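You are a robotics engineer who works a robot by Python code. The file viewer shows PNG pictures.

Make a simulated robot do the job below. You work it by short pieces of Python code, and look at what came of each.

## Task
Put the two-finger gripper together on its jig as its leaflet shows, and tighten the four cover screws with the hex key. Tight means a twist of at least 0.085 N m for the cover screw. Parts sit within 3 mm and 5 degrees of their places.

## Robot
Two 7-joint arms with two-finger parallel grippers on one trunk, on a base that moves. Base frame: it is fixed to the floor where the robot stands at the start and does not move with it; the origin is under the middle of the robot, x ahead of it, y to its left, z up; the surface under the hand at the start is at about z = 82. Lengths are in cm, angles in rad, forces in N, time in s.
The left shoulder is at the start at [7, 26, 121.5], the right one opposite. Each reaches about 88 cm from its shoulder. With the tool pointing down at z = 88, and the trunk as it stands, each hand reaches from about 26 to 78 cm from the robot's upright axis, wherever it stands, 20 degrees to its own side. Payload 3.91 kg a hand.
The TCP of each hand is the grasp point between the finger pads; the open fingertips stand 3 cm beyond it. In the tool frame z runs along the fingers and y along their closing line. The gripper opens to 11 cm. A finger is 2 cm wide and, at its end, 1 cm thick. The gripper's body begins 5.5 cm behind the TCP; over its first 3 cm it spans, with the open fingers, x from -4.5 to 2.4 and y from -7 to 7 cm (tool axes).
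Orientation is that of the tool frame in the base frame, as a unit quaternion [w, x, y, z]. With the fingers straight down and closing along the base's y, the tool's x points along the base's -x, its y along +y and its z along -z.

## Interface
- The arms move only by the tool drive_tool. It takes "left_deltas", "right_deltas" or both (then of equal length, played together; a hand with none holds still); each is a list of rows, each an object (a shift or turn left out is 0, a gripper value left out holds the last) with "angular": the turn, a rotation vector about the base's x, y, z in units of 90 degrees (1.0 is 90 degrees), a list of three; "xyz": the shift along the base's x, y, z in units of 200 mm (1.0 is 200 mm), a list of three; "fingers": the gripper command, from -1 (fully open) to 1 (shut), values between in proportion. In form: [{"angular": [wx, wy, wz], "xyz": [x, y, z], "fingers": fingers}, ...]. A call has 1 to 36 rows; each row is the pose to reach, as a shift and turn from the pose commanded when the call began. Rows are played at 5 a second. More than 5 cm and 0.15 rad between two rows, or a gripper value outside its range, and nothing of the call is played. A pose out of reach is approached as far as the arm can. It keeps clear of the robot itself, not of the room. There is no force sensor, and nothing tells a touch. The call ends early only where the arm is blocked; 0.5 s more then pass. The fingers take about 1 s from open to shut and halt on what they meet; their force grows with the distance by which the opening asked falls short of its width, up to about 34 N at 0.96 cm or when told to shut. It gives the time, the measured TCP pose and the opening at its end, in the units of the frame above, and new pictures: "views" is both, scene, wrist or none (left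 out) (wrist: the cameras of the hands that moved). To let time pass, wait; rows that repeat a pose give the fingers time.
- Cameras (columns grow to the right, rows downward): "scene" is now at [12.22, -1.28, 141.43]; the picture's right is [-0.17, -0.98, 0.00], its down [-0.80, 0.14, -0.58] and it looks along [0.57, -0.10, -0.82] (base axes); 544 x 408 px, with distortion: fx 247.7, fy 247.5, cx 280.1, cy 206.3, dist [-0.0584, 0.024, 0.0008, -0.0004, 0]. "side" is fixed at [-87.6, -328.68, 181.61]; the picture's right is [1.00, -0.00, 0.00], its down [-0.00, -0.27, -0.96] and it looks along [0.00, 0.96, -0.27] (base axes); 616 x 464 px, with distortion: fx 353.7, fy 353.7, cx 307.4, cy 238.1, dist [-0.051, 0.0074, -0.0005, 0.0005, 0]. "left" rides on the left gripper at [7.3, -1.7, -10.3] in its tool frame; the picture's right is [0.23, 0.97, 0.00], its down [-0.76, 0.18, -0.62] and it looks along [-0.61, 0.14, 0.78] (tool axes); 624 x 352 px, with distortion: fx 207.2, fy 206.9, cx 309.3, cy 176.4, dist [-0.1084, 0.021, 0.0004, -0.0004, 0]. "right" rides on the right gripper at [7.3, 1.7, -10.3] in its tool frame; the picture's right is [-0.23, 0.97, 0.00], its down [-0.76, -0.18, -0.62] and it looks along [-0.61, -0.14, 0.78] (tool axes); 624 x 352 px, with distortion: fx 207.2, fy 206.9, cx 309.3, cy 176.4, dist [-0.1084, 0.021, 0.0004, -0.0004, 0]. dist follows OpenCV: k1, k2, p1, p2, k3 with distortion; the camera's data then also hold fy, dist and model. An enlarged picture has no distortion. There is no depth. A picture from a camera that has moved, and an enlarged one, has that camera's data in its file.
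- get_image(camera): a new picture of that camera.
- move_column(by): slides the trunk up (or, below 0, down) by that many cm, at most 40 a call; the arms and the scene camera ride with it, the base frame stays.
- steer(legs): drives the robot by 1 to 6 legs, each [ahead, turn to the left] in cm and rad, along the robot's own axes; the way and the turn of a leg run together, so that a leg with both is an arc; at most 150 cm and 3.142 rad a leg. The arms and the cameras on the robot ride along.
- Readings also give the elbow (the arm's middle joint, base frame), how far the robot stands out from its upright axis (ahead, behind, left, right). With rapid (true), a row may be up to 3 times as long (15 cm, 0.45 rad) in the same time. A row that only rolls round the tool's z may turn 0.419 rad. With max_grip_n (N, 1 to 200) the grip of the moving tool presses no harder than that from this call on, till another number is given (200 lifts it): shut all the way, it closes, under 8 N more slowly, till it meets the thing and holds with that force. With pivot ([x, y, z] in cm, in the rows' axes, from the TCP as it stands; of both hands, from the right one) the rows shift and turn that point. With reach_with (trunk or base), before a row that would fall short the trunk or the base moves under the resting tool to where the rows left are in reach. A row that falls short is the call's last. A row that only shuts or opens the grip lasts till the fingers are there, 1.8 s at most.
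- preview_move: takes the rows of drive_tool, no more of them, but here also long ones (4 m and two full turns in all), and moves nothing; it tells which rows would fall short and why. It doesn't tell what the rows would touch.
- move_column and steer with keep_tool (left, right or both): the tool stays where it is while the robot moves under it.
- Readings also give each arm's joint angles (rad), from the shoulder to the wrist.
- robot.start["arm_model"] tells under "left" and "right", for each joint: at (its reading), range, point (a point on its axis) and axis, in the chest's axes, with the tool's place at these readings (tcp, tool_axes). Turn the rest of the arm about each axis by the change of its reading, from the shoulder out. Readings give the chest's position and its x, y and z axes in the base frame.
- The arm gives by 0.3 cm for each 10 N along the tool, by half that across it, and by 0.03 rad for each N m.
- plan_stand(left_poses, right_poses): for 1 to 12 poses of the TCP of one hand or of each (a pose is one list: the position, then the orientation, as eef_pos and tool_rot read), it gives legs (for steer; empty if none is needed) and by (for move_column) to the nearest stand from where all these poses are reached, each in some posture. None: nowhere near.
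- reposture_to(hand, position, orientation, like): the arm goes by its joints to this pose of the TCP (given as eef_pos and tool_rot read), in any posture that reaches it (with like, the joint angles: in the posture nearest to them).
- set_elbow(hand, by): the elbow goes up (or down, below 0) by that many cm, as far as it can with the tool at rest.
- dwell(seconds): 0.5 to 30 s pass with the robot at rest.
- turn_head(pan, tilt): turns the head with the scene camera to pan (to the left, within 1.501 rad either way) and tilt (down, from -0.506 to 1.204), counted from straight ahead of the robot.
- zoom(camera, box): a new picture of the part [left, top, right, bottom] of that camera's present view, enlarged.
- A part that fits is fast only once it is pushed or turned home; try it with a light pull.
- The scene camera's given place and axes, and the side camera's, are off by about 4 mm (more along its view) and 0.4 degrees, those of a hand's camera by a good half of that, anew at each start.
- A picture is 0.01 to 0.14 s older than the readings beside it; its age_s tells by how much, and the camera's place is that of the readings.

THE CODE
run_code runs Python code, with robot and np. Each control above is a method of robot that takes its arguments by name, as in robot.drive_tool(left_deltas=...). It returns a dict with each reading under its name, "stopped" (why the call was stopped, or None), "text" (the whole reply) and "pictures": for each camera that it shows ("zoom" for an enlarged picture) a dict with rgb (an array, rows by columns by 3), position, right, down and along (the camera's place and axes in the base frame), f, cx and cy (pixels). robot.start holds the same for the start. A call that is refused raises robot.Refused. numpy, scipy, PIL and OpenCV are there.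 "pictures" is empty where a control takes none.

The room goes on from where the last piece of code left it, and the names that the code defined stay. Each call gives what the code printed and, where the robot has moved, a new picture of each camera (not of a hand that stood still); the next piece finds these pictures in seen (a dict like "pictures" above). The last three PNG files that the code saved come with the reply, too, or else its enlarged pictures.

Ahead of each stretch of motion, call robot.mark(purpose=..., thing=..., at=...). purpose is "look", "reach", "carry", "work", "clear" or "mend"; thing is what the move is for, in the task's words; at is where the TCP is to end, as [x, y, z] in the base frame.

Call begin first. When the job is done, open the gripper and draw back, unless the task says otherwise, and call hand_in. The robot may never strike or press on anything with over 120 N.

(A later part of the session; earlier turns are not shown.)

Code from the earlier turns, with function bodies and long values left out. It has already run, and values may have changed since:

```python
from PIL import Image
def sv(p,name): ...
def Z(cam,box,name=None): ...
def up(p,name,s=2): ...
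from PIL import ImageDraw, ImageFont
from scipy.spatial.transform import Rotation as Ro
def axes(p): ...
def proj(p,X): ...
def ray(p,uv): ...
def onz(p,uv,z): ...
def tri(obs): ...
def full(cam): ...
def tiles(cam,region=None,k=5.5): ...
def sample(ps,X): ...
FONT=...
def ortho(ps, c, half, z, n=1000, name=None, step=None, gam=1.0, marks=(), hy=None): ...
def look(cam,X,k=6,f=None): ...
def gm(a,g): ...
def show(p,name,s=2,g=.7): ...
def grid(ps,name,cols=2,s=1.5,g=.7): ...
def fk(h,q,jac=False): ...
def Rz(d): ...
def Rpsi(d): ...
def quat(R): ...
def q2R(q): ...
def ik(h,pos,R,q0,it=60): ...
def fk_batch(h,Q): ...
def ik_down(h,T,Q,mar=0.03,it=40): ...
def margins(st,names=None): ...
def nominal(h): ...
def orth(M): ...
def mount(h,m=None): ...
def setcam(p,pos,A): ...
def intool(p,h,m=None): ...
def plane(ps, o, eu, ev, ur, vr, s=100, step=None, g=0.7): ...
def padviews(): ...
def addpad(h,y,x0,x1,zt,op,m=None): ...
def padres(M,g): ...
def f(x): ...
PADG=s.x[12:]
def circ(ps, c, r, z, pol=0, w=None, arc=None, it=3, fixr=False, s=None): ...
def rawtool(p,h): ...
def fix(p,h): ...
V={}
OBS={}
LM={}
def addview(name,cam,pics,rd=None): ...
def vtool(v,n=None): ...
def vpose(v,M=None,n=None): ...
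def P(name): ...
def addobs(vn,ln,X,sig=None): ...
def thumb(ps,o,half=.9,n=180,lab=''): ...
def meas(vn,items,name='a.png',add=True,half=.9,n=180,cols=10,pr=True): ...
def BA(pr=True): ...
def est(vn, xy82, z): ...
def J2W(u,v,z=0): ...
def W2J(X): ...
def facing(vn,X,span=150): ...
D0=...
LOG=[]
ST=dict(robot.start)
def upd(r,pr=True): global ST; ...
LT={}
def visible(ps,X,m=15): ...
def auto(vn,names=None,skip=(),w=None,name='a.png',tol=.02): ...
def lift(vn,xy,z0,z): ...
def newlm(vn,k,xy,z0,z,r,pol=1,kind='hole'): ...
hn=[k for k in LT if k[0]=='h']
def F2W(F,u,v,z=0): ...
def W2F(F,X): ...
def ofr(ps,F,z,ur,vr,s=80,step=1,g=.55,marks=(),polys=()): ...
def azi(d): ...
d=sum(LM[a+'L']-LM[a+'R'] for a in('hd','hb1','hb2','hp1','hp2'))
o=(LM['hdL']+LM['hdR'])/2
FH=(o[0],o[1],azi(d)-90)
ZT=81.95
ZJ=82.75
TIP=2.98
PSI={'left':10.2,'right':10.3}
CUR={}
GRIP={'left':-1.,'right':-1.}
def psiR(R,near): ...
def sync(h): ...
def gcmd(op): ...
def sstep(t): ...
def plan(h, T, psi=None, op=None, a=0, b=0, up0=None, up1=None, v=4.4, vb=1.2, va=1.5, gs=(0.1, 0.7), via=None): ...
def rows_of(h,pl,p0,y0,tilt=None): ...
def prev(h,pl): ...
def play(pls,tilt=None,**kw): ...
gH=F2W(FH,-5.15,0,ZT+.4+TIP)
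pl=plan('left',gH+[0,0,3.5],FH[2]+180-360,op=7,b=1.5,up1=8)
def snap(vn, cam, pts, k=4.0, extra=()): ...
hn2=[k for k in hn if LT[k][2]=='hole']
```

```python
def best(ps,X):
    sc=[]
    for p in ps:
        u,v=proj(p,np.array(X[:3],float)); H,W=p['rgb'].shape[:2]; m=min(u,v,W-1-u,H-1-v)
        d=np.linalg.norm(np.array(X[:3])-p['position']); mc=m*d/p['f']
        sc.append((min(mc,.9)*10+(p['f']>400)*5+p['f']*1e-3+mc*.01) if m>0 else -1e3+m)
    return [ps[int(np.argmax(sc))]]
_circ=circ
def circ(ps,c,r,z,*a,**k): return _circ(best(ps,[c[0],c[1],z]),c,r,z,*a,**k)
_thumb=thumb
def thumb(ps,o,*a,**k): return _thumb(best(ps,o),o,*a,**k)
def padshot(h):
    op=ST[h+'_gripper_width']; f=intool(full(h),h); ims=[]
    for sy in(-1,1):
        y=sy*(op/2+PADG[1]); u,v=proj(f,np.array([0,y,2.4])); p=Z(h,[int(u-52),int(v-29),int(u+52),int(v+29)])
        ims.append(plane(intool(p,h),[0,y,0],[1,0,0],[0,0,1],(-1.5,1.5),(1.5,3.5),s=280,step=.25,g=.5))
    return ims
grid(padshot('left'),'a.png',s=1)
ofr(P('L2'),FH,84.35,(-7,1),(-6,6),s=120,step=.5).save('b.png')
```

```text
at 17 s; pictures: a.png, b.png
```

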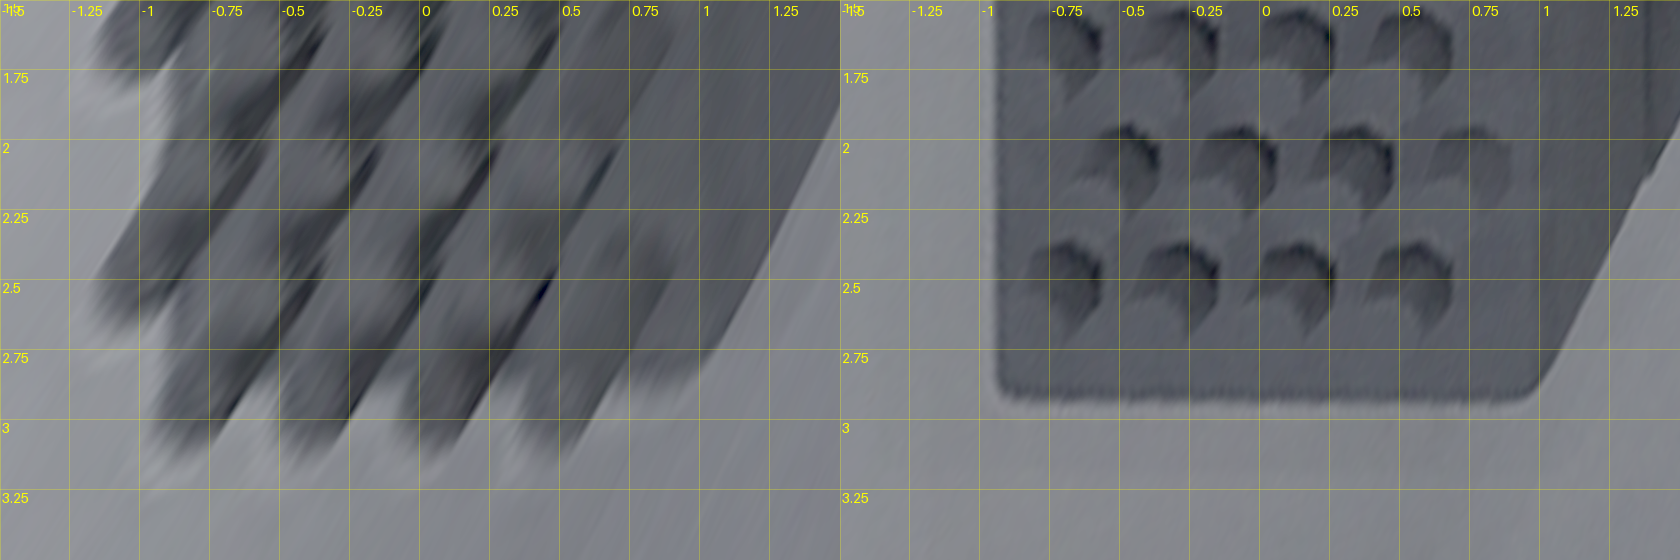

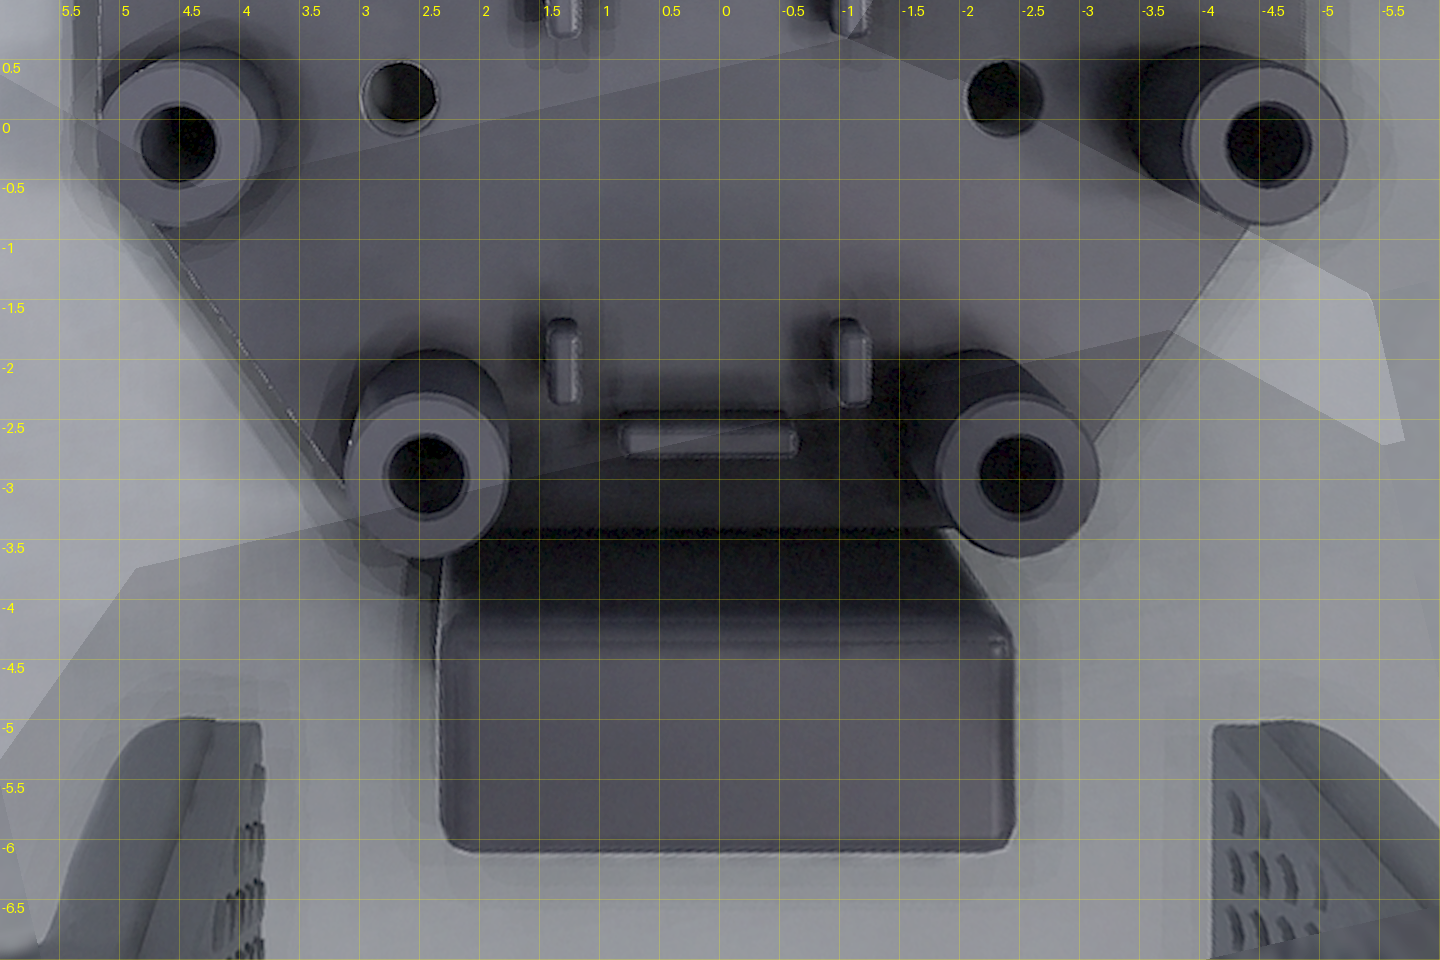

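```python
addpad('left',6.98/2+PADG[1],-0.945,0.99,2.94,6.98)
_addview=addview
def addview(name,cam,pics,rd=None):
    _addview(name,cam,pics,rd); v=V[name]
    if cam!='scene' and rd is not None:
        t,R=vtool(v); v['dif']=np.array(rd[cam+'_eef_pos'])-t; v['pos']=v['pos']+v['dif']/2; v['sig']=[.06]*3+[.0015]*3
for vn,rd in(('R0',robot.start),('L0',robot.start),('R1',V['R1']['rd']),('L1',V['L1']['rd']),('L2',V['L2']['rd'])):
    v=V[vn]; t,R=vtool(v,np.zeros(6)); v['dif']=np.array(rd[v['cam']+'_eef_pos'])-t; v['pos']=v['pos']+v['dif']/2; v['sig']=[.06]*3+[.0015]*3; print(vn,v['dif'])
BA()
def fitF(model,names=None,L=None):
    L=L or LM; ks=names or list(model); a=np.array([model[k][:2] for k in ks],float); b=np.array([L[k][:2] for k in ks])
    a0,b0=a.mean(0),b.mean(0); A,B=a-a0,b-b0
    th=np.degrees(np.arctan2((A[:,0]*B[:,1]-A[:,1]*B[:,0]).sum(),(A*B).sum())); o=b0-Rz(th)[:2,:2]@a0
    return (float(o[0]),float(o[1]),float(th))
HM={'hdL':(0,2.8,.6),'hdR':(0,-2.8,.6),'hb1L':(-.2,4.6,2),'hb1R':(-.2,-4.6,2),'hb2L':(-3,2.5,2),'hb2R':(-3,-2.5,2),'hp1L':(3.61,1.95,2.57),'hp1R':(3.61,-1.95,2.57),'hp2L':(2.31,4.6,2.57),'hp2R':(2.31,-4.6,2.57)}
FH=fitF(HM); print(FH)
def fixcur(vn):
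    h=V[vn]['cam']; t,R=vtool(V[vn]); CUR[h]=t; PSI[h]=psiR(R,PSI[h]); print('cur',h,t,round(PSI[h],2),'tilt',np.degrees(R[:2,2]))
def near(a,ref): return ref+(a-ref+180)%360-180
def hold(h,op,n=1): return np.repeat([[*CUR[h],PSI[h],gcmd(op)]],n,0)
def then_grip(pl,op,n=1): 
    e=pl[-1].copy(); e[4]=gcmd(op); return np.r_[pl,[pl[-1]],np.repeat([e],n,0)]
fixcur('L2'); gH=F2W(FH,-5.15,0,ZT+.4+TIP)
pl=plan('left',gH,near(FH[2]+180,PSI['left']),op=6.2,v=1.5)
play({'left':then_grip(pl,0)})
snap('L3','left',[LM[k] for k in hn]+[F2W(FH,-5,v,84.35) for v in(-2,2)],k=4)
grid([ofr(P('L3'),FH,ZT+2,(-7,2),(-6,6),s=75,step=.5,marks=[(*HM[k][:2],.7) for k in HM if k[:2]=='hb']),ofr(P('L3'),FH,ZT+.6,(-7,2),(-6,6),s=75,step=.5,marks=[(*HM[k][:2],.35) for k in HM if k[:2]=='hd'])],'a.png',s=1)
```

```text
R0 [-0.016  0.023  0.123]
L0 [ 0.017  0.006 -0.011]
R1 [ 0.011 -0.004 -0.065]
L1 [ 0.044  0.007 -0.002]
L2 [-0.195  0.016 -0.073]
rms 0.3513402770059163 worst [(('S1', 'bNR'), array([ 0.2, -1.7])), (('S1', 'bNL'), array([-1.4,  1.3])), (('R1', 'bFR'), array([1.3, 0.7])), (('L1', 'hb2L'), array([-1.2, -0.5]))]
left [ 0.128 -0.127  0.109] [-0.129 -0.024 -0.065]
right [ 0.248  0.316 -0.156] [ 0.122 -0.023 -0.168]
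scene [-0.073  0.358  0.118] [-0.213  0.211  0.082]
pad [0.981 0.084 3.   ]
(79.65753804585853, 0.6410880879207103, -73.84340232193722)
cur left [78.288  5.726 88.763] -254.09 tilt [0.02  0.024]
left t 18.9 rows 7 at [78.25  5.61 85.37] err [0.026 0.022 0.04 ] psi -253.58 (0.26) tilt [ 0. -0.] w 4.75 q [1.415, 0.14, -2.215, 0.846, -0.949, 0.295, -2.182] cz 131.58
["left joints allow a turn about the tool's z of: [1.047, -6.283]"]
at 19 s; pictures: scene, left, side, a.png
```

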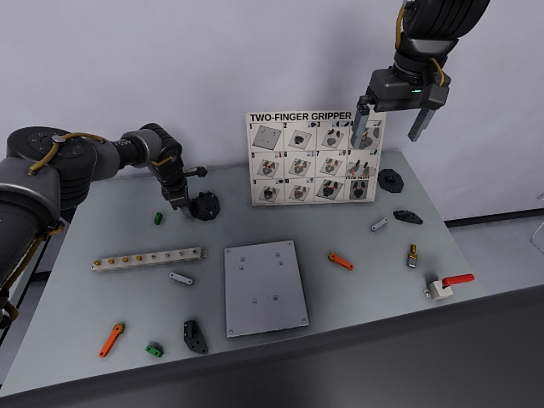

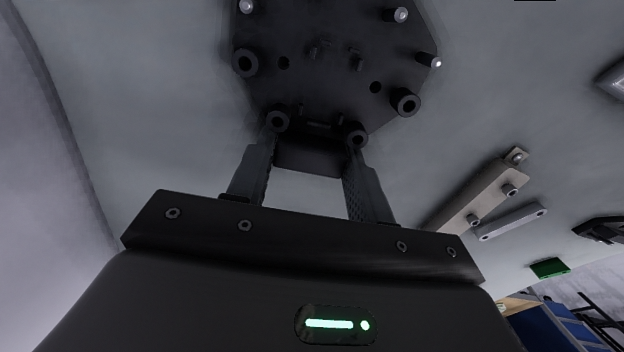

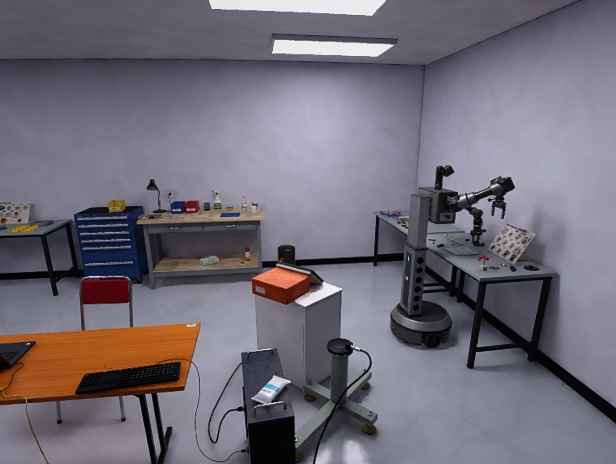

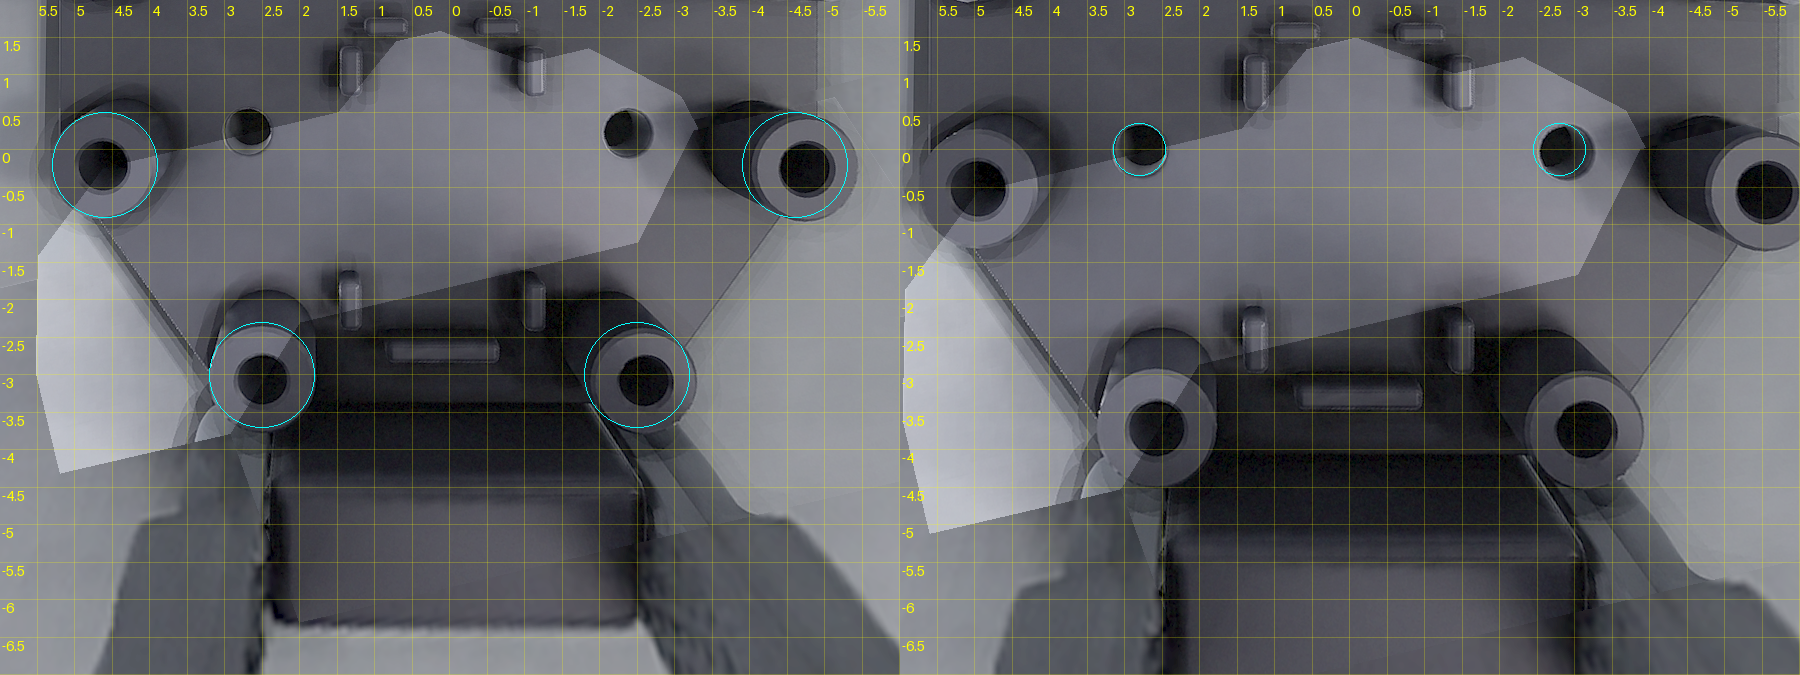

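```python
for k in list(D0)+hn+['gA1','oB1','fAd1']: print(k,LM[k])
print(vtool(V['L3'])[0],V['L3']['dif'])
ps=P('L3'); zb=LM['hb1L'][2]
o1,i1=meas('L3',{k:((*F2W(FH,*HM[k][:2])[:2],zb),.7,0,dict(w=.18)) for k in HM if k[:2]=='hb'},name=None,add=False,half=1,n=300)
o2,i2=meas('L3',{k:((*F2W(FH,*HM[k][:2])[:2],zb-1.4),.35,0,dict(w=.14)) for k in HM if k[:2]=='hd'},name=None,add=False,half=1,n=300)
o1,i3=meas('L2',{k:((*F2W(FH,*HM[k][:2])[:2],zb),.7,0,dict(w=.18)) for k in HM if k[:2]=='hb'},name=None,add=False,half=1,n=300)
o2,i4=meas('L2',{k:((*F2W(FH,*HM[k][:2])[:2],zb-1.4),.35,0,dict(w=.14)) for k in HM if k[:2]=='hd'},name=None,add=False,half=1,n=300)
grid(i1+i2+i3+i4,'a.png',cols=6,s=1)
```

```text
dHL [ 48.5   -18.407  82.967]
dHR [ 49.292 -23.951  82.966]
dL1 [ 57.602 -14.168  82.965]
dL2 [ 60.261 -14.393  82.963]
dR1 [ 59.217 -25.455  82.947]
dR2 [ 61.706 -24.491  82.952]
hdL [82.35   1.433 82.762]
hdR [76.968 -0.132 82.763]
hb1L [84.019  2.106 84.189]
hb2L [81.216  4.197 84.196]
hb2R [76.418  2.822 84.199]
hb1R [75.177 -0.444 84.216]
hp2L [84.732 -0.297 84.732]
hp1L [82.541 -2.28  84.729]
hp1R [78.788 -3.369 84.732]
hp2R [75.881 -2.851 84.73 ]
gA1 [55.466  5.473 83.153]
oB1 [ 61.32  -40.897  83.121]
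fAd1 [38.507 -4.969 82.766]
[78.231  5.533 85.369] [0.038 0.154 0.001]
L3 hb1L [84.003  2.062 84.189  0.693  0.004]
L3 hb1R [75.146 -0.451 84.189  0.662  0.007]
L3 hb2L [81.229  4.169 84.189  0.696  0.002]
L3 hb2R [76.402  2.82  84.189  0.653  0.005]
L3 hdL [82.337  1.393 82.789  0.342  0.004]
L3 hdR [76.957 -0.148 82.789  0.365  0.002]
L2 hb1L [84.022  2.103 84.189  0.696  0.003]
L2 hb1R [75.166 -0.44  84.189  0.663  0.005]
L2 hb2L [81.239  4.204 84.189  0.694  0.005]
L2 hb2R [76.442  2.823 84.189  0.695  0.001]
L2 hdL [82.357  1.429 82.789  0.343  0.004]
L2 hdR [76.973 -0.129 82.789  0.36   0.004]
at 19 s; pictures: a.png
```

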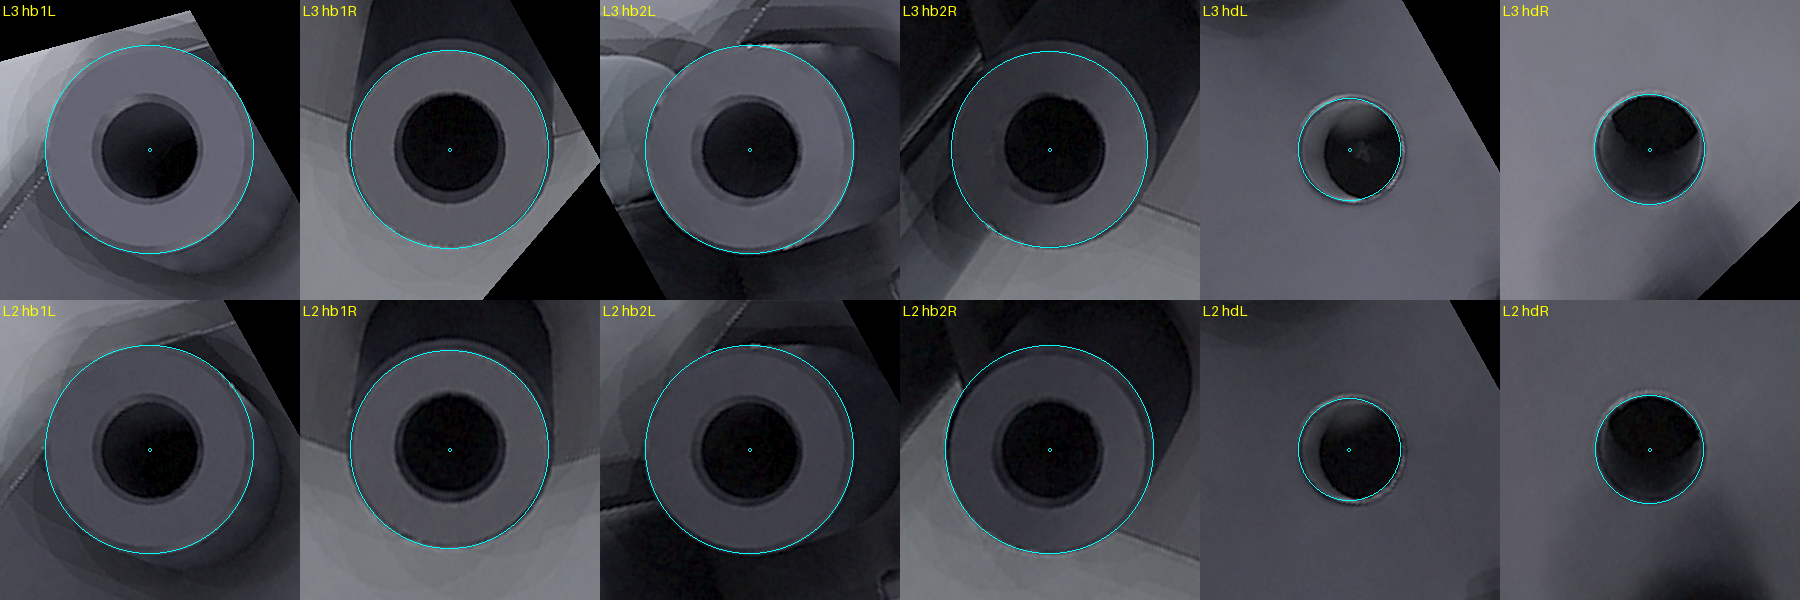

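```python
JM={'dHL':(-4.47,2.8),'dHR':(-4.47,-2.8),'dL1':(5.15,5.7),'dR1':(5.15,-5.7),'dL2':(7.75,5.1),'dR2':(7.75,-5.1)}
def remap():
    global FJ,ZJ,ZT
    FJ=fitF(JM); ZJ=float(np.mean([LM[k][2] for k in JM])); ZT=ZJ-.8; print('jig',np.round(FJ,3),'ZJ',round(ZJ,3))
remap()
def compose(F,G): return (*F2W(F,G[0],G[1])[:2],F[2]+G[2])
def relF(F,G): return (*W2F(F,G[:2])[:2],near(G[2]-F[2],0))
def toolF(vn):
    t,R=vtool(V[vn]); return (t[0],t[1],psiR(R,PSI[V[vn]['cam']])),t[2]
def hand_for(Fp,rel,h):   # the hand's frame that puts a part (rel in the hand) at Fp
    psi=near(Fp[2]-rel[2],PSI[h]); o=np.array(Fp[:2])-Rz(psi)[:2,:2]@np.array(rel[:2]); return o,psi
def meas_housing(vn,F,z0,w=.18,name='a.png'):
    o1,i1=meas(vn,{k:(F2W(F,*HM[k][:2],z0+2.02),.68,0,dict(w=w)) for k in HM if k[:2]=='hb'},name=None,add=False,half=1,n=300,pr=False)
    o2,i2=meas(vn,{k:(F2W(F,*HM[k][:2],z0+.6),.355,0,dict(w=w*.8)) for k in HM if k[:2]=='hd'},name=None,add=False,half=1,n=300,pr=False)
    o1.update(o2); Fm=fitF(HM,list(o1),o1)
    print({k:(W2F(Fm,o1[k])[:2]-HM[k][:2]).round(2).tolist() for k in o1})
    if name: grid(i1+i2,name,cols=6,s=1)
    return Fm
Fm=meas_housing('L3',FH,ZT,name=None); Ft,zt=toolF('L3'); relH=relF(Ft,Fm); dzH=zt-ZT; print(relH,dzH)
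FHT=compose(FJ,(-4.47,0,0)); o,psi=hand_for(FHT,relH,'left'); print(o,psi)
for k in hn: LT.pop(k)
fixcur('L3')
pl=plan('left',[*o,ZJ+dzH+1.3],psi,a=3,b=1.5,v=3.5); print(len(pl),prev('left',pl)); print(pl[:,:4])
```

```text
jig [ 53.315 -20.543   8.163] ZJ 82.96
{'hb1L': [0.0, -0.0], 'hb1R': [0.0, -0.01], 'hb2L': [0.01, 0.0], 'hb2R': [-0.01, -0.01], 'hdL': [-0.01, 0.01], 'hdR': [0.0, 0.01]}
(np.float64(-5.111246780223916), np.float64(0.03846893822970512), np.float64(179.4963446291298)) 3.209587528629001
[ 43.831 -21.91 ] -171.33289411864575
cur left [78.231  5.533 85.369] -253.65 tilt [-0.203  0.052]
19 every row is in reach
[[  78.231    5.533   85.817 -253.645]
 [  78.231    5.533   86.863 -253.645]
 [  78.231    5.533   88.405 -253.584]
 [  76.673    4.29    91.084 -247.6  ]
 [  74.183    2.303   92.476 -241.615]
 [  71.548    0.201   93.35  -235.631]
 [  68.864   -1.94    93.942 -229.647]
 [  66.158   -4.099   94.337 -223.662]
 [  63.44    -6.267   94.575 -217.678]
 [  60.718   -8.439   94.674 -211.694]
 [  57.994  -10.611   94.639 -205.709]
 [  55.274  -12.781   94.461 -199.725]
 [  52.564  -14.944   94.118 -193.741]
 [  49.876  -17.088   93.56  -187.756]
 [  47.243  -19.189   92.676 -181.772]
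 [  44.815  -21.126   91.133 -175.788]
 [  43.831  -21.91    88.664 -171.333]
 [  43.831  -21.91    87.828 -171.333]
 [  43.831  -21.91    87.469 -171.333]]
at 19 s; pictures: scene, side
```

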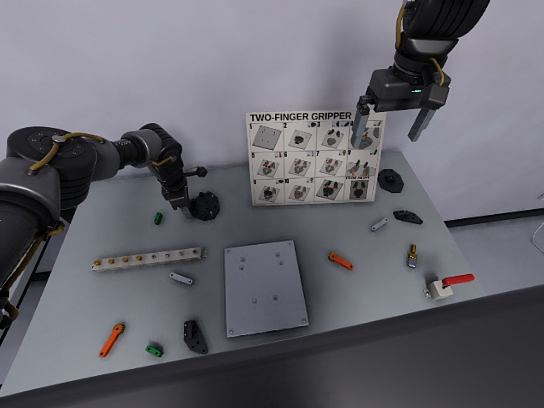

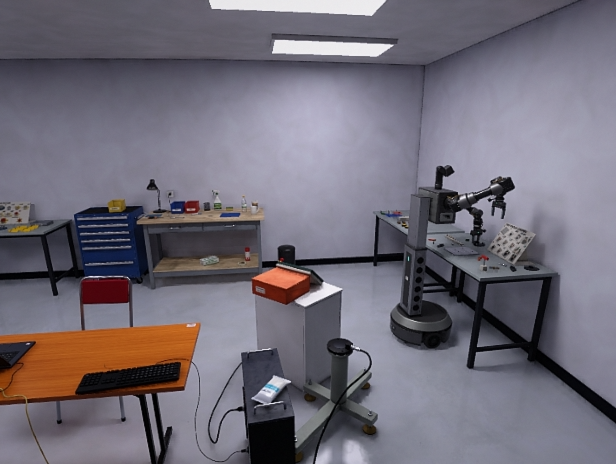

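```python
robot.mark(purpose='carry',thing='gripper housing',at=[*o,ZJ+dzH])
play({'left':pl})
snap('L4','left',[F2W(FHT,*HM[k][:2],ZJ+1.3+HM[k][2]) for k in HM]+[LM[k] for k in('bNL','bNR','fAd1','fAp1','fAp2')],k=4)
snap('S4','scene',[LM[k] for k in list(JM)+['bFL','bFR','bNL','bNR','oB1','oB2','gA1']],k=6)
ims=auto('L4',['bNL','bNR','fAd1','fAp1','fAp2'],w=.2,name=None)+auto('S4',['dL1','dL2','dR1','dR2','bFL','bFR','bNL','bNR','oB1','oB2','gA1'],w=.2,name=None); grid(ims,'b.png',cols=12,s=1); BA(); remap()
FHT=compose(FJ,(-4.47,0,0)); Ft,zt=toolF('L4')
Fm=meas_housing('L4',compose(Ft,relH),zt-dzH); print('in hand',relF(Ft,Fm),'vs target',relF(FHT,Fm),'gap',zt-dzH-ZJ)
```

```text
left t 23.3 rows 19 at [ 43.73 -21.93  87.58] err [-0.101 -0.02   0.111] psi -171.28 (0.05) tilt [-0.1  -0.24] w 4.75 q [1.349, -0.255, -2.115, 2.061, -1.229, -0.415, 0.703] cz 131.34
["left joints allow a turn about the tool's z of: [3.665, -2.269]"]
L4 {'bNR': [-0.11, -0.07], 'fAd1': [-0.06, -0.03], 'fAp1': [-0.06, -0.03], 'fAp2': [-0.06, -0.02]}
S4 {'dL1': [-0.04, -0.06], 'dR1': [0.03, 0.06], 'dR2': [-0.05, -0.05], 'bFL': [-0.01, -0.05], 'bFR': [0.01, 0.01], 'bNL': [-0.01, -0.0], 'bNR': [-0.01, 0.03], 'oB1': [0.01, 0.03], 'oB2': [0.01, 0.03], 'gA1': [-0.01, 0.04]}
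rms 0.49164843805524916 worst [(('S4', 'dR2'), array([-2.7, -1.5])), (('S4', 'dR1'), array([2.5, 1.8])), (('S4', 'dL1'), array([-2.4, -1.3])), (('S4', 'bFL'), array([-1.7,  0.1]))]
left [ 0.142 -0.123  0.088] [-0.108 -0.022 -0.057]
right [ 0.261  0.326 -0.175] [ 0.143 -0.022 -0.159]
scene [-0.097  0.313  0.074] [-0.244  0.244  0.078]
pad [0.983 0.093 3.004]
jig [ 53.298 -20.56    8.14 ] ZJ 82.98
{'hb1L': [-0.0, -0.01], 'hb1R': [0.0, 0.01], 'hb2L': [0.02, 0.0], 'hb2R': [-0.0, -0.0], 'hdL': [-0.01, -0.01], 'hdR': [-0.0, 0.01]}
in hand (np.float64(-5.140461203411695), np.float64(0.02092979465647948), np.float64(179.54753120155294)) vs target (np.float64(-0.02748967760343546), np.float64(0.03021821260748247), 0.014366719231020397) gap 1.3711143516008235
at 23 s; pictures: scene, left, side, b.png, a.png
```

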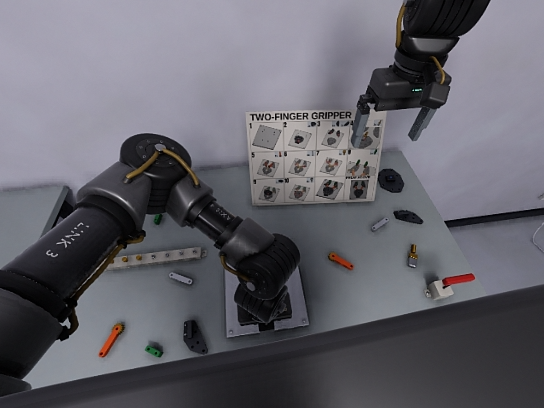

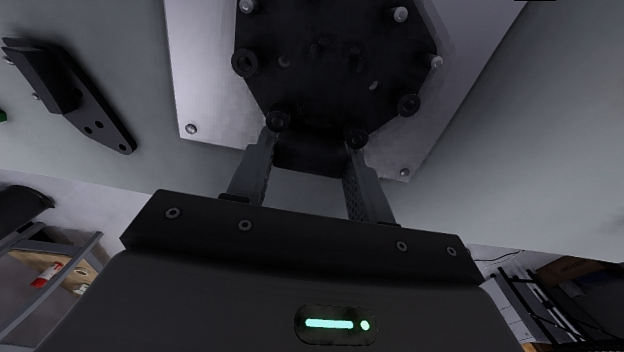

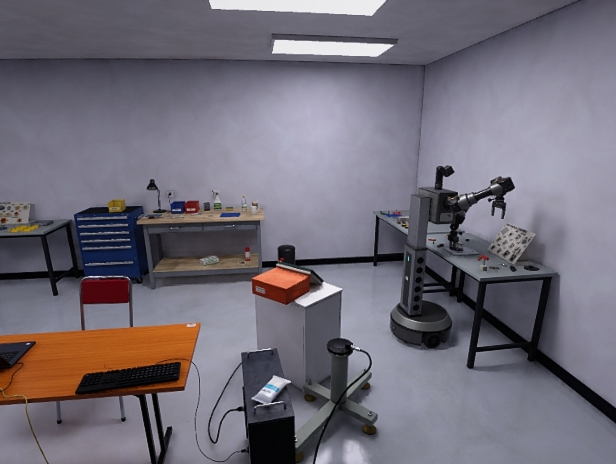

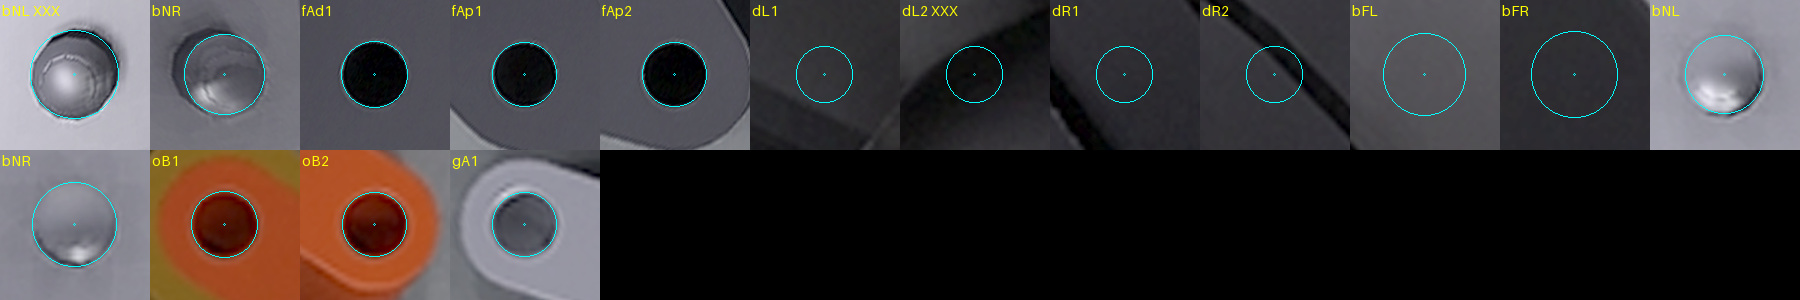

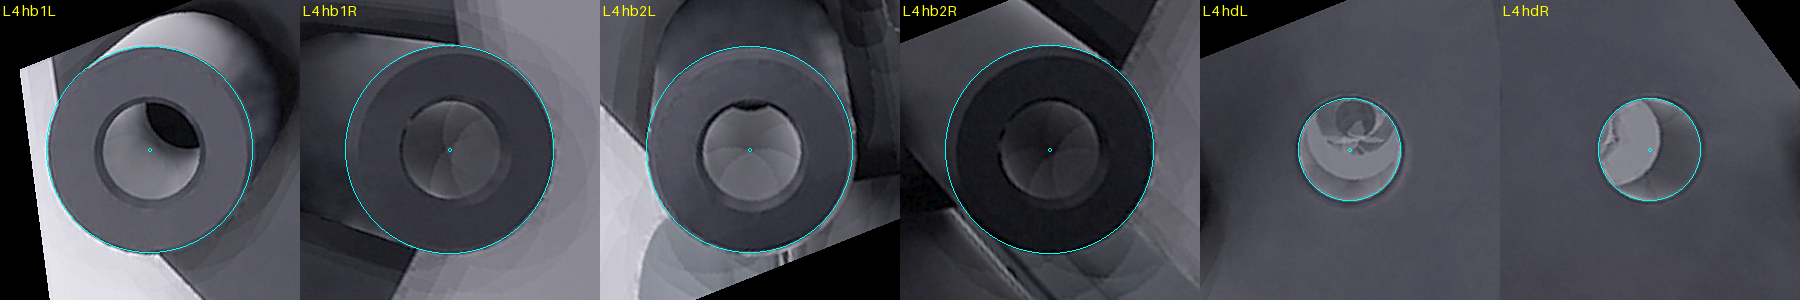

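```python
for k in('dL1','dR1','dR2','bFL','bFR'): OBS.pop(('S4',k),None)
OBS.pop(('L4','bNR'),None)
def edge_strength(ps,o,arc=None):
    a=np.radians(np.linspace(*(arc or (0,360)),60)); u=np.c_[np.cos(a),np.sin(a)]
    X=np.zeros((60,2,3)); X[...,:2]=o[:2]+u[:,None]*np.array([o[3]-.06,o[3]+.06])[None,:,None]; X[...,2]=o[2]
    im=sample(best(ps,o),X).astype(float); return np.percentile(np.abs(im[:,1]-im[:,0]).max(1),35)
def auto(vn,names=None,skip=(),w=None,name='a.png',tol=.02):
    ps=P(vn); ims=[]; got={}
    for k in (names or list(LT)):
        if k in skip or k not in LT or not visible(ps,LM[k]): continue
        r,pol,kind=LT[k]; kw=dict(w=w or .4*r)
        if kind=='dowel': kw=dict(arc=facing(vn,LM[k],170),fixr=True,w=w or .08)
        X=LM[k]; o=circ(ps,X,r,X[2],pol,**kw)
        if w: o=circ(ps,o,r,X[2],pol,**{**kw,'w':.07})
        ok=o[4]<tol*(.5 if kind!='bolt' else 1) and abs(o[3]-r)<.03 and edge_strength(ps,o,kw.get('arc'))>5
        ims.append(thumb(ps,o,.8,120,k+('' if ok else ' XXX')))
        OBS.pop((vn,k),None)
        if ok:
            d=np.linalg.norm(X-ps[0]['position']); addobs(vn,k,o,np.hypot(.00025,(.025 if kind=='bolt' else .008)/d)); got[k]=(o[:2]-X[:2]).round(2).tolist()
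    print(vn,got)
    if name and ims: grid(ims,name,cols=min(14,len(ims)),s=1)
    return ims
BA(); remap()
FHT=compose(FJ,(-4.47,0,0)); Ft,zt=toolF('L4')
Fm=meas_housing('L4',compose(Ft,relH),zt-dzH,name=None); print('in hand',np.round(relF(Ft,Fm),3),'vs target',np.round(relF(FHT,Fm),3),'gap',zt-dzH-ZJ)
ims=[ortho(P(v),LM['dL1'],.6,ZJ+z,n=240,gam=.7,marks=[(*LM['dL1'][:2],.15),(*LM['dL1'][:2],.3)]) for v in('L0','R1') for z in(.55,.75)]
ims+=[ortho(best(P('L4'),LM[k]),LM[k],.6,ZJ+.75,n=240,gam=.6,marks=[(*LM[k][:2],.15),(*LM[k][:2],.3)]) for k in('dHL','dHR')]
grid(ims,'a.png',cols=6,s=1)
```

```text
rms 0.3498028878228563 worst [(('S1', 'bNR'), array([ 0. , -1.6])), (('S1', 'bNL'), array([-1.2,  1.4])), (('R1', 'bFR'), array([1.3, 0.7])), (('L1', 'hb2L'), array([-1.2, -0.6]))]
left [ 0.137 -0.124  0.091] [-0.116 -0.015 -0.054]
right [ 0.257  0.321 -0.171] [ 0.129 -0.018 -0.165]
scene [-0.076  0.344  0.093] [-0.227  0.23   0.085]
pad [0.982 0.091 3.002]
jig [ 53.297 -20.553   8.159] ZJ 82.975
{'hb1L': [-0.0, -0.01], 'hb1R': [0.0, 0.01], 'hb2L': [0.02, -0.0], 'hb2R': [-0.0, -0.0], 'hdL': [-0.01, -0.01], 'hdR': [-0.0, 0.01]}
in hand [ -5.138   0.022 179.537] vs target [-0.032  0.022 -0.035] gap 1.3790239036337226
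at 23 s; pictures: a.png
```

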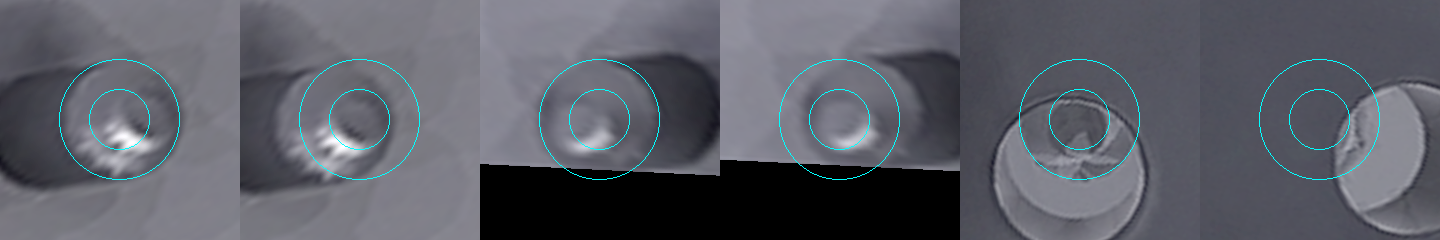

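```python
fixcur('L4'); relH=relF(Ft,Fm); o,psi=hand_for(FHT,relH,'left')
def line(h,T,psi=None,n=4,op=None,first=None):
    # straight rows; sideways part and turn done by the first row if first is given
    P0=np.r_[CUR[h],PSI[h],GRIP[h]]; P1=np.r_[T,PSI[h] if psi is None else psi,GRIP[h] if op is None else gcmd(op)]
    t=np.arange(1,n+1)[:,None]/n; pl=P0+(P1-P0)*t
    if first: pl[:,[0,1,3]]=(P0+(P1-P0)*np.minimum(1,np.arange(1,n+1)[:,None]/first))[:,[0,1,3]]
    return pl
play({'left':line('left',[*o,ZJ+dzH-.15],psi,n=5,first=1)})
snap('L5','left',[F2W(FHT,*HM[k][:2],ZJ+HM[k][2]) for k in HM]+[LM[k] for k in('fAd1','fAp1','fAp2')],k=4)
auto('L5',['fAd1','fAp1','fAp2'],w=.2,name=None); BA(False); remap(); FHT=compose(FJ,(-4.47,0,0)); Ft,zt=toolF('L5')
Fm=meas_housing('L5',FHT,ZJ); print('in hand',np.round(relF(Ft,Fm),3),'vs target',np.round(relF(FHT,Fm),3),'gap',zt-dzH-ZJ)
```

```text
cur left [ 43.754 -21.916  87.564] -171.41 tilt [-0.053 -0.275]
left t 24.6 rows 5 at [ 43.81 -21.98  86.45] err [ 0.021 -0.044  0.415] psi -171.28 (0.10) tilt [ 0.01 -0.11] w 4.75 q [1.323, -0.251, -2.133, 2.026, -1.216, -0.431, 0.667] cz 131.47
["left joints allow a turn about the tool's z of: [3.665, -2.269]"]
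L5 {'fAd1': [-0.11, 0.11], 'fAp1': [-0.12, 0.13], 'fAp2': [-0.13, 0.1]}
jig [ 53.286 -20.545   8.155] ZJ 82.987
{'hb1L': [0.02, 0.06], 'hb1R': [-0.01, -0.1], 'hb2L': [-0.02, 0.04], 'hb2R': [-0.05, -0.06], 'hdL': [0.01, 0.02], 'hdR': [0.05, 0.05]}
in hand [ -5.068   0.027 179.821] vs target [-0.023 -0.035  0.257] gap 0.24279102315958312
at 25 s; pictures: scene, left, side, a.png
```

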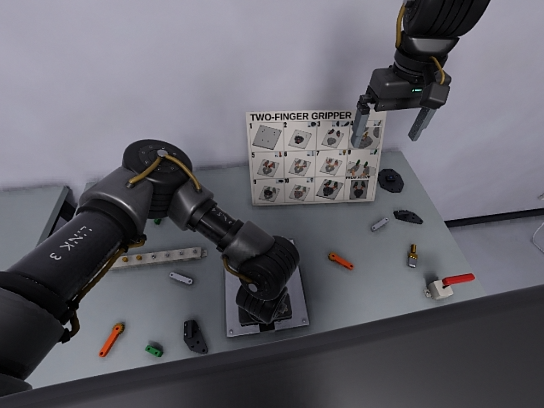

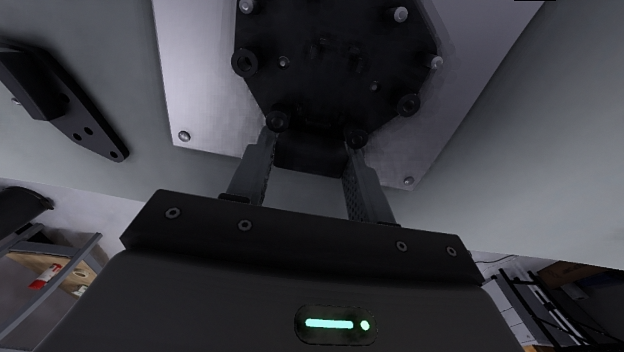

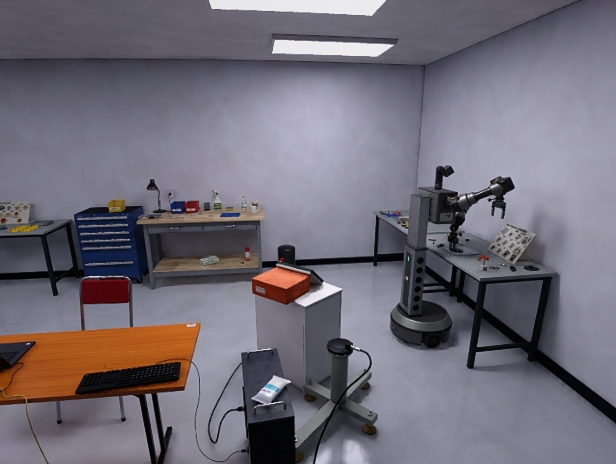

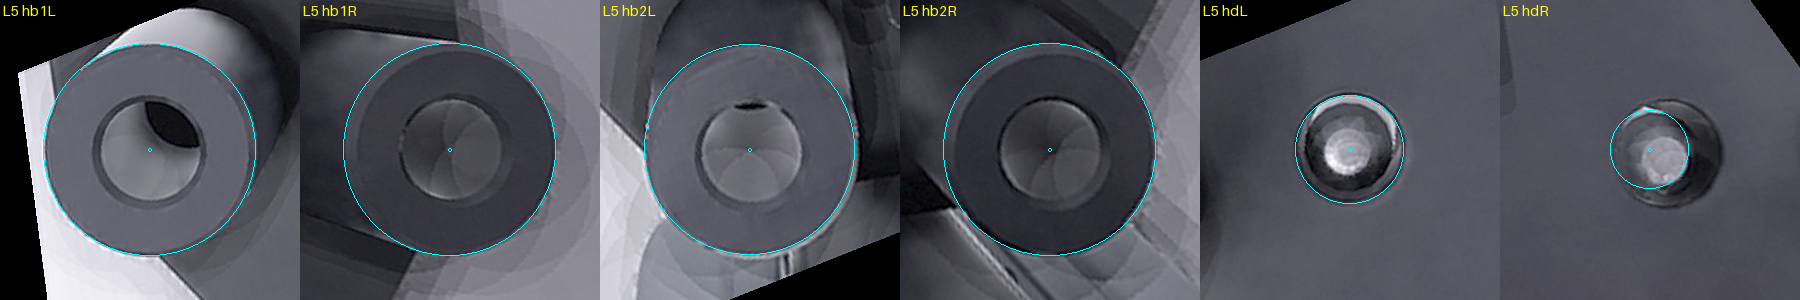

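```python
robot.mark(purpose='work',thing='press the housing onto its dowels',at=[*o,ZJ+dzH])
def rel(h,d,n=2,op=None,dpsi=0,**kw): return play({h:line(h,CUR[h]+np.array(d,float),PSI[h]+dpsi,n=n,op=op)},**kw)
rel('left',[0,0,-.45],n=2)
snap('L6','left',[F2W(FHT,*HM[k][:2],ZJ+HM[k][2]) for k in HM]+[LM[k] for k in('fAd1','fAp1','fAp2')],k=4)
auto('L6',['fAd1','fAp1','fAp2'],w=.2,name=None); BA(False); remap(); FHT=compose(FJ,(-4.47,0,0)); Ft,zt=toolF('L6')
Fm=meas_housing('L6',FHT,ZJ); print('in hand',np.round(relF(Ft,Fm),3),'vs target',np.round(relF(FHT,Fm),3),'gap',zt-dzH-ZJ)
```

```text
left t 25.1 rows 2 at [ 43.81 -21.98  86.45] err [0.   0.   0.45] psi -171.28 (0.00) tilt [ 0.01 -0.11] w 4.75 q [1.323, -0.25, -2.133, 2.025, -1.216, -0.431, 0.665] cz 131.48
["left joints allow a turn about the tool's z of: [3.665, -2.269]"]
L6 {'fAd1': [-0.07, 0.08], 'fAp1': [-0.08, 0.09], 'fAp2': [-0.09, 0.08]}
jig [ 53.281 -20.541   8.152] ZJ 82.993
{'hb1L': [0.01, 0.07], 'hb1R': [-0.01, -0.1], 'hb2L': [-0.03, 0.04], 'hb2R': [-0.05, -0.07], 'hdL': [0.04, 0.01], 'hdR': [0.05, 0.05]}
in hand [ -5.075   0.029 179.725] vs target [-0.017 -0.041  0.161] gap 0.24550101478558872
at 25 s; pictures: scene, side, a.png
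```

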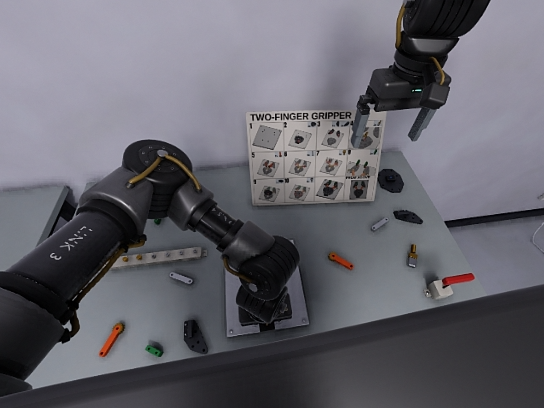

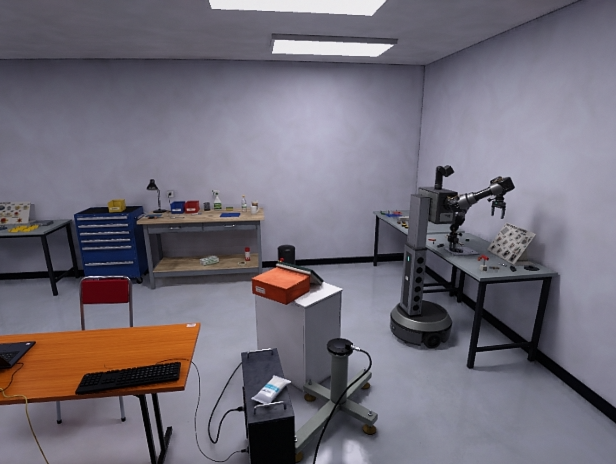

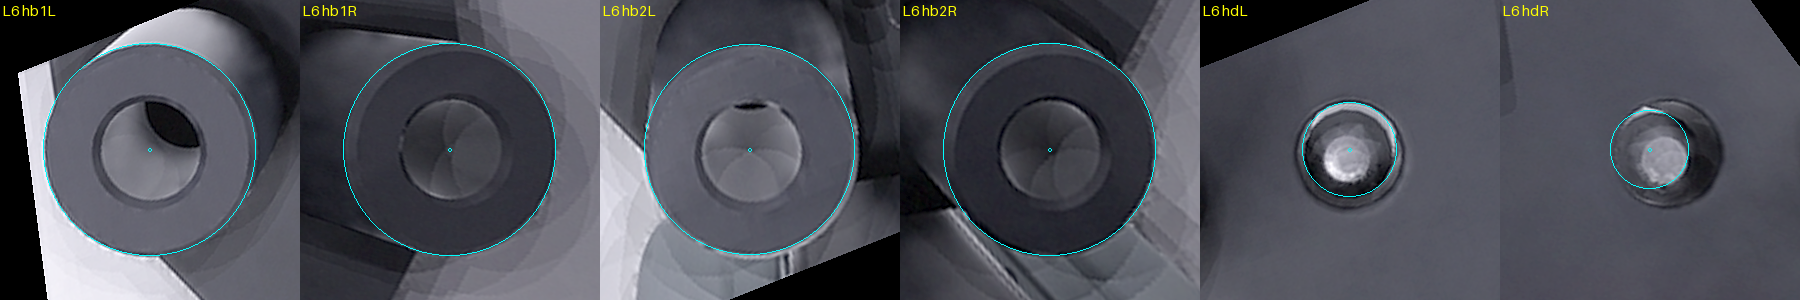

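```python
print(LOG[-1]['text'][-600:])
grid([Z('left',[235,95,395,185]),Z('left',[200,20,304,78]),Z('left',[340,60,444,118]),look('side',[46,-21,85],k=12)],'a.png',cols=2,s=1.4,g=.5)
```

```text
left_elbow: [58.11, -4.65, 121.01]
right_eef_pos: [68.94, -45.05, 122.7]
right_tool_rot: [0.0, -0.089, 0.996, 0.0]
right_gripper_width: 10.99
right_joint angles: [2.215, 0.698, -1.862, 2.066, -1.463, 0.49, 2.892]
right_elbow: [59.95, -67.73, 149.26]
left joints allow a turn about the tool's z of: [3.665, -2.269]
trunk travel left (down, up): [-82.5, 11.5]
robot x, y, heading: [19.6, -26.07, 0.178]
stands out: [50.0, 28.4, 33.0, 55.4]
chest position: [19.51, -26.03, 131.48]
chest axes: [[0.9841, 0.1778, 0.001], [-0.1778, 0.9841, -0.0003], [-0.0011, 0.0001, 1.0]]
head pan, tilt: [-0.175, 0.956]
at 25 s; pictures: a.png
```

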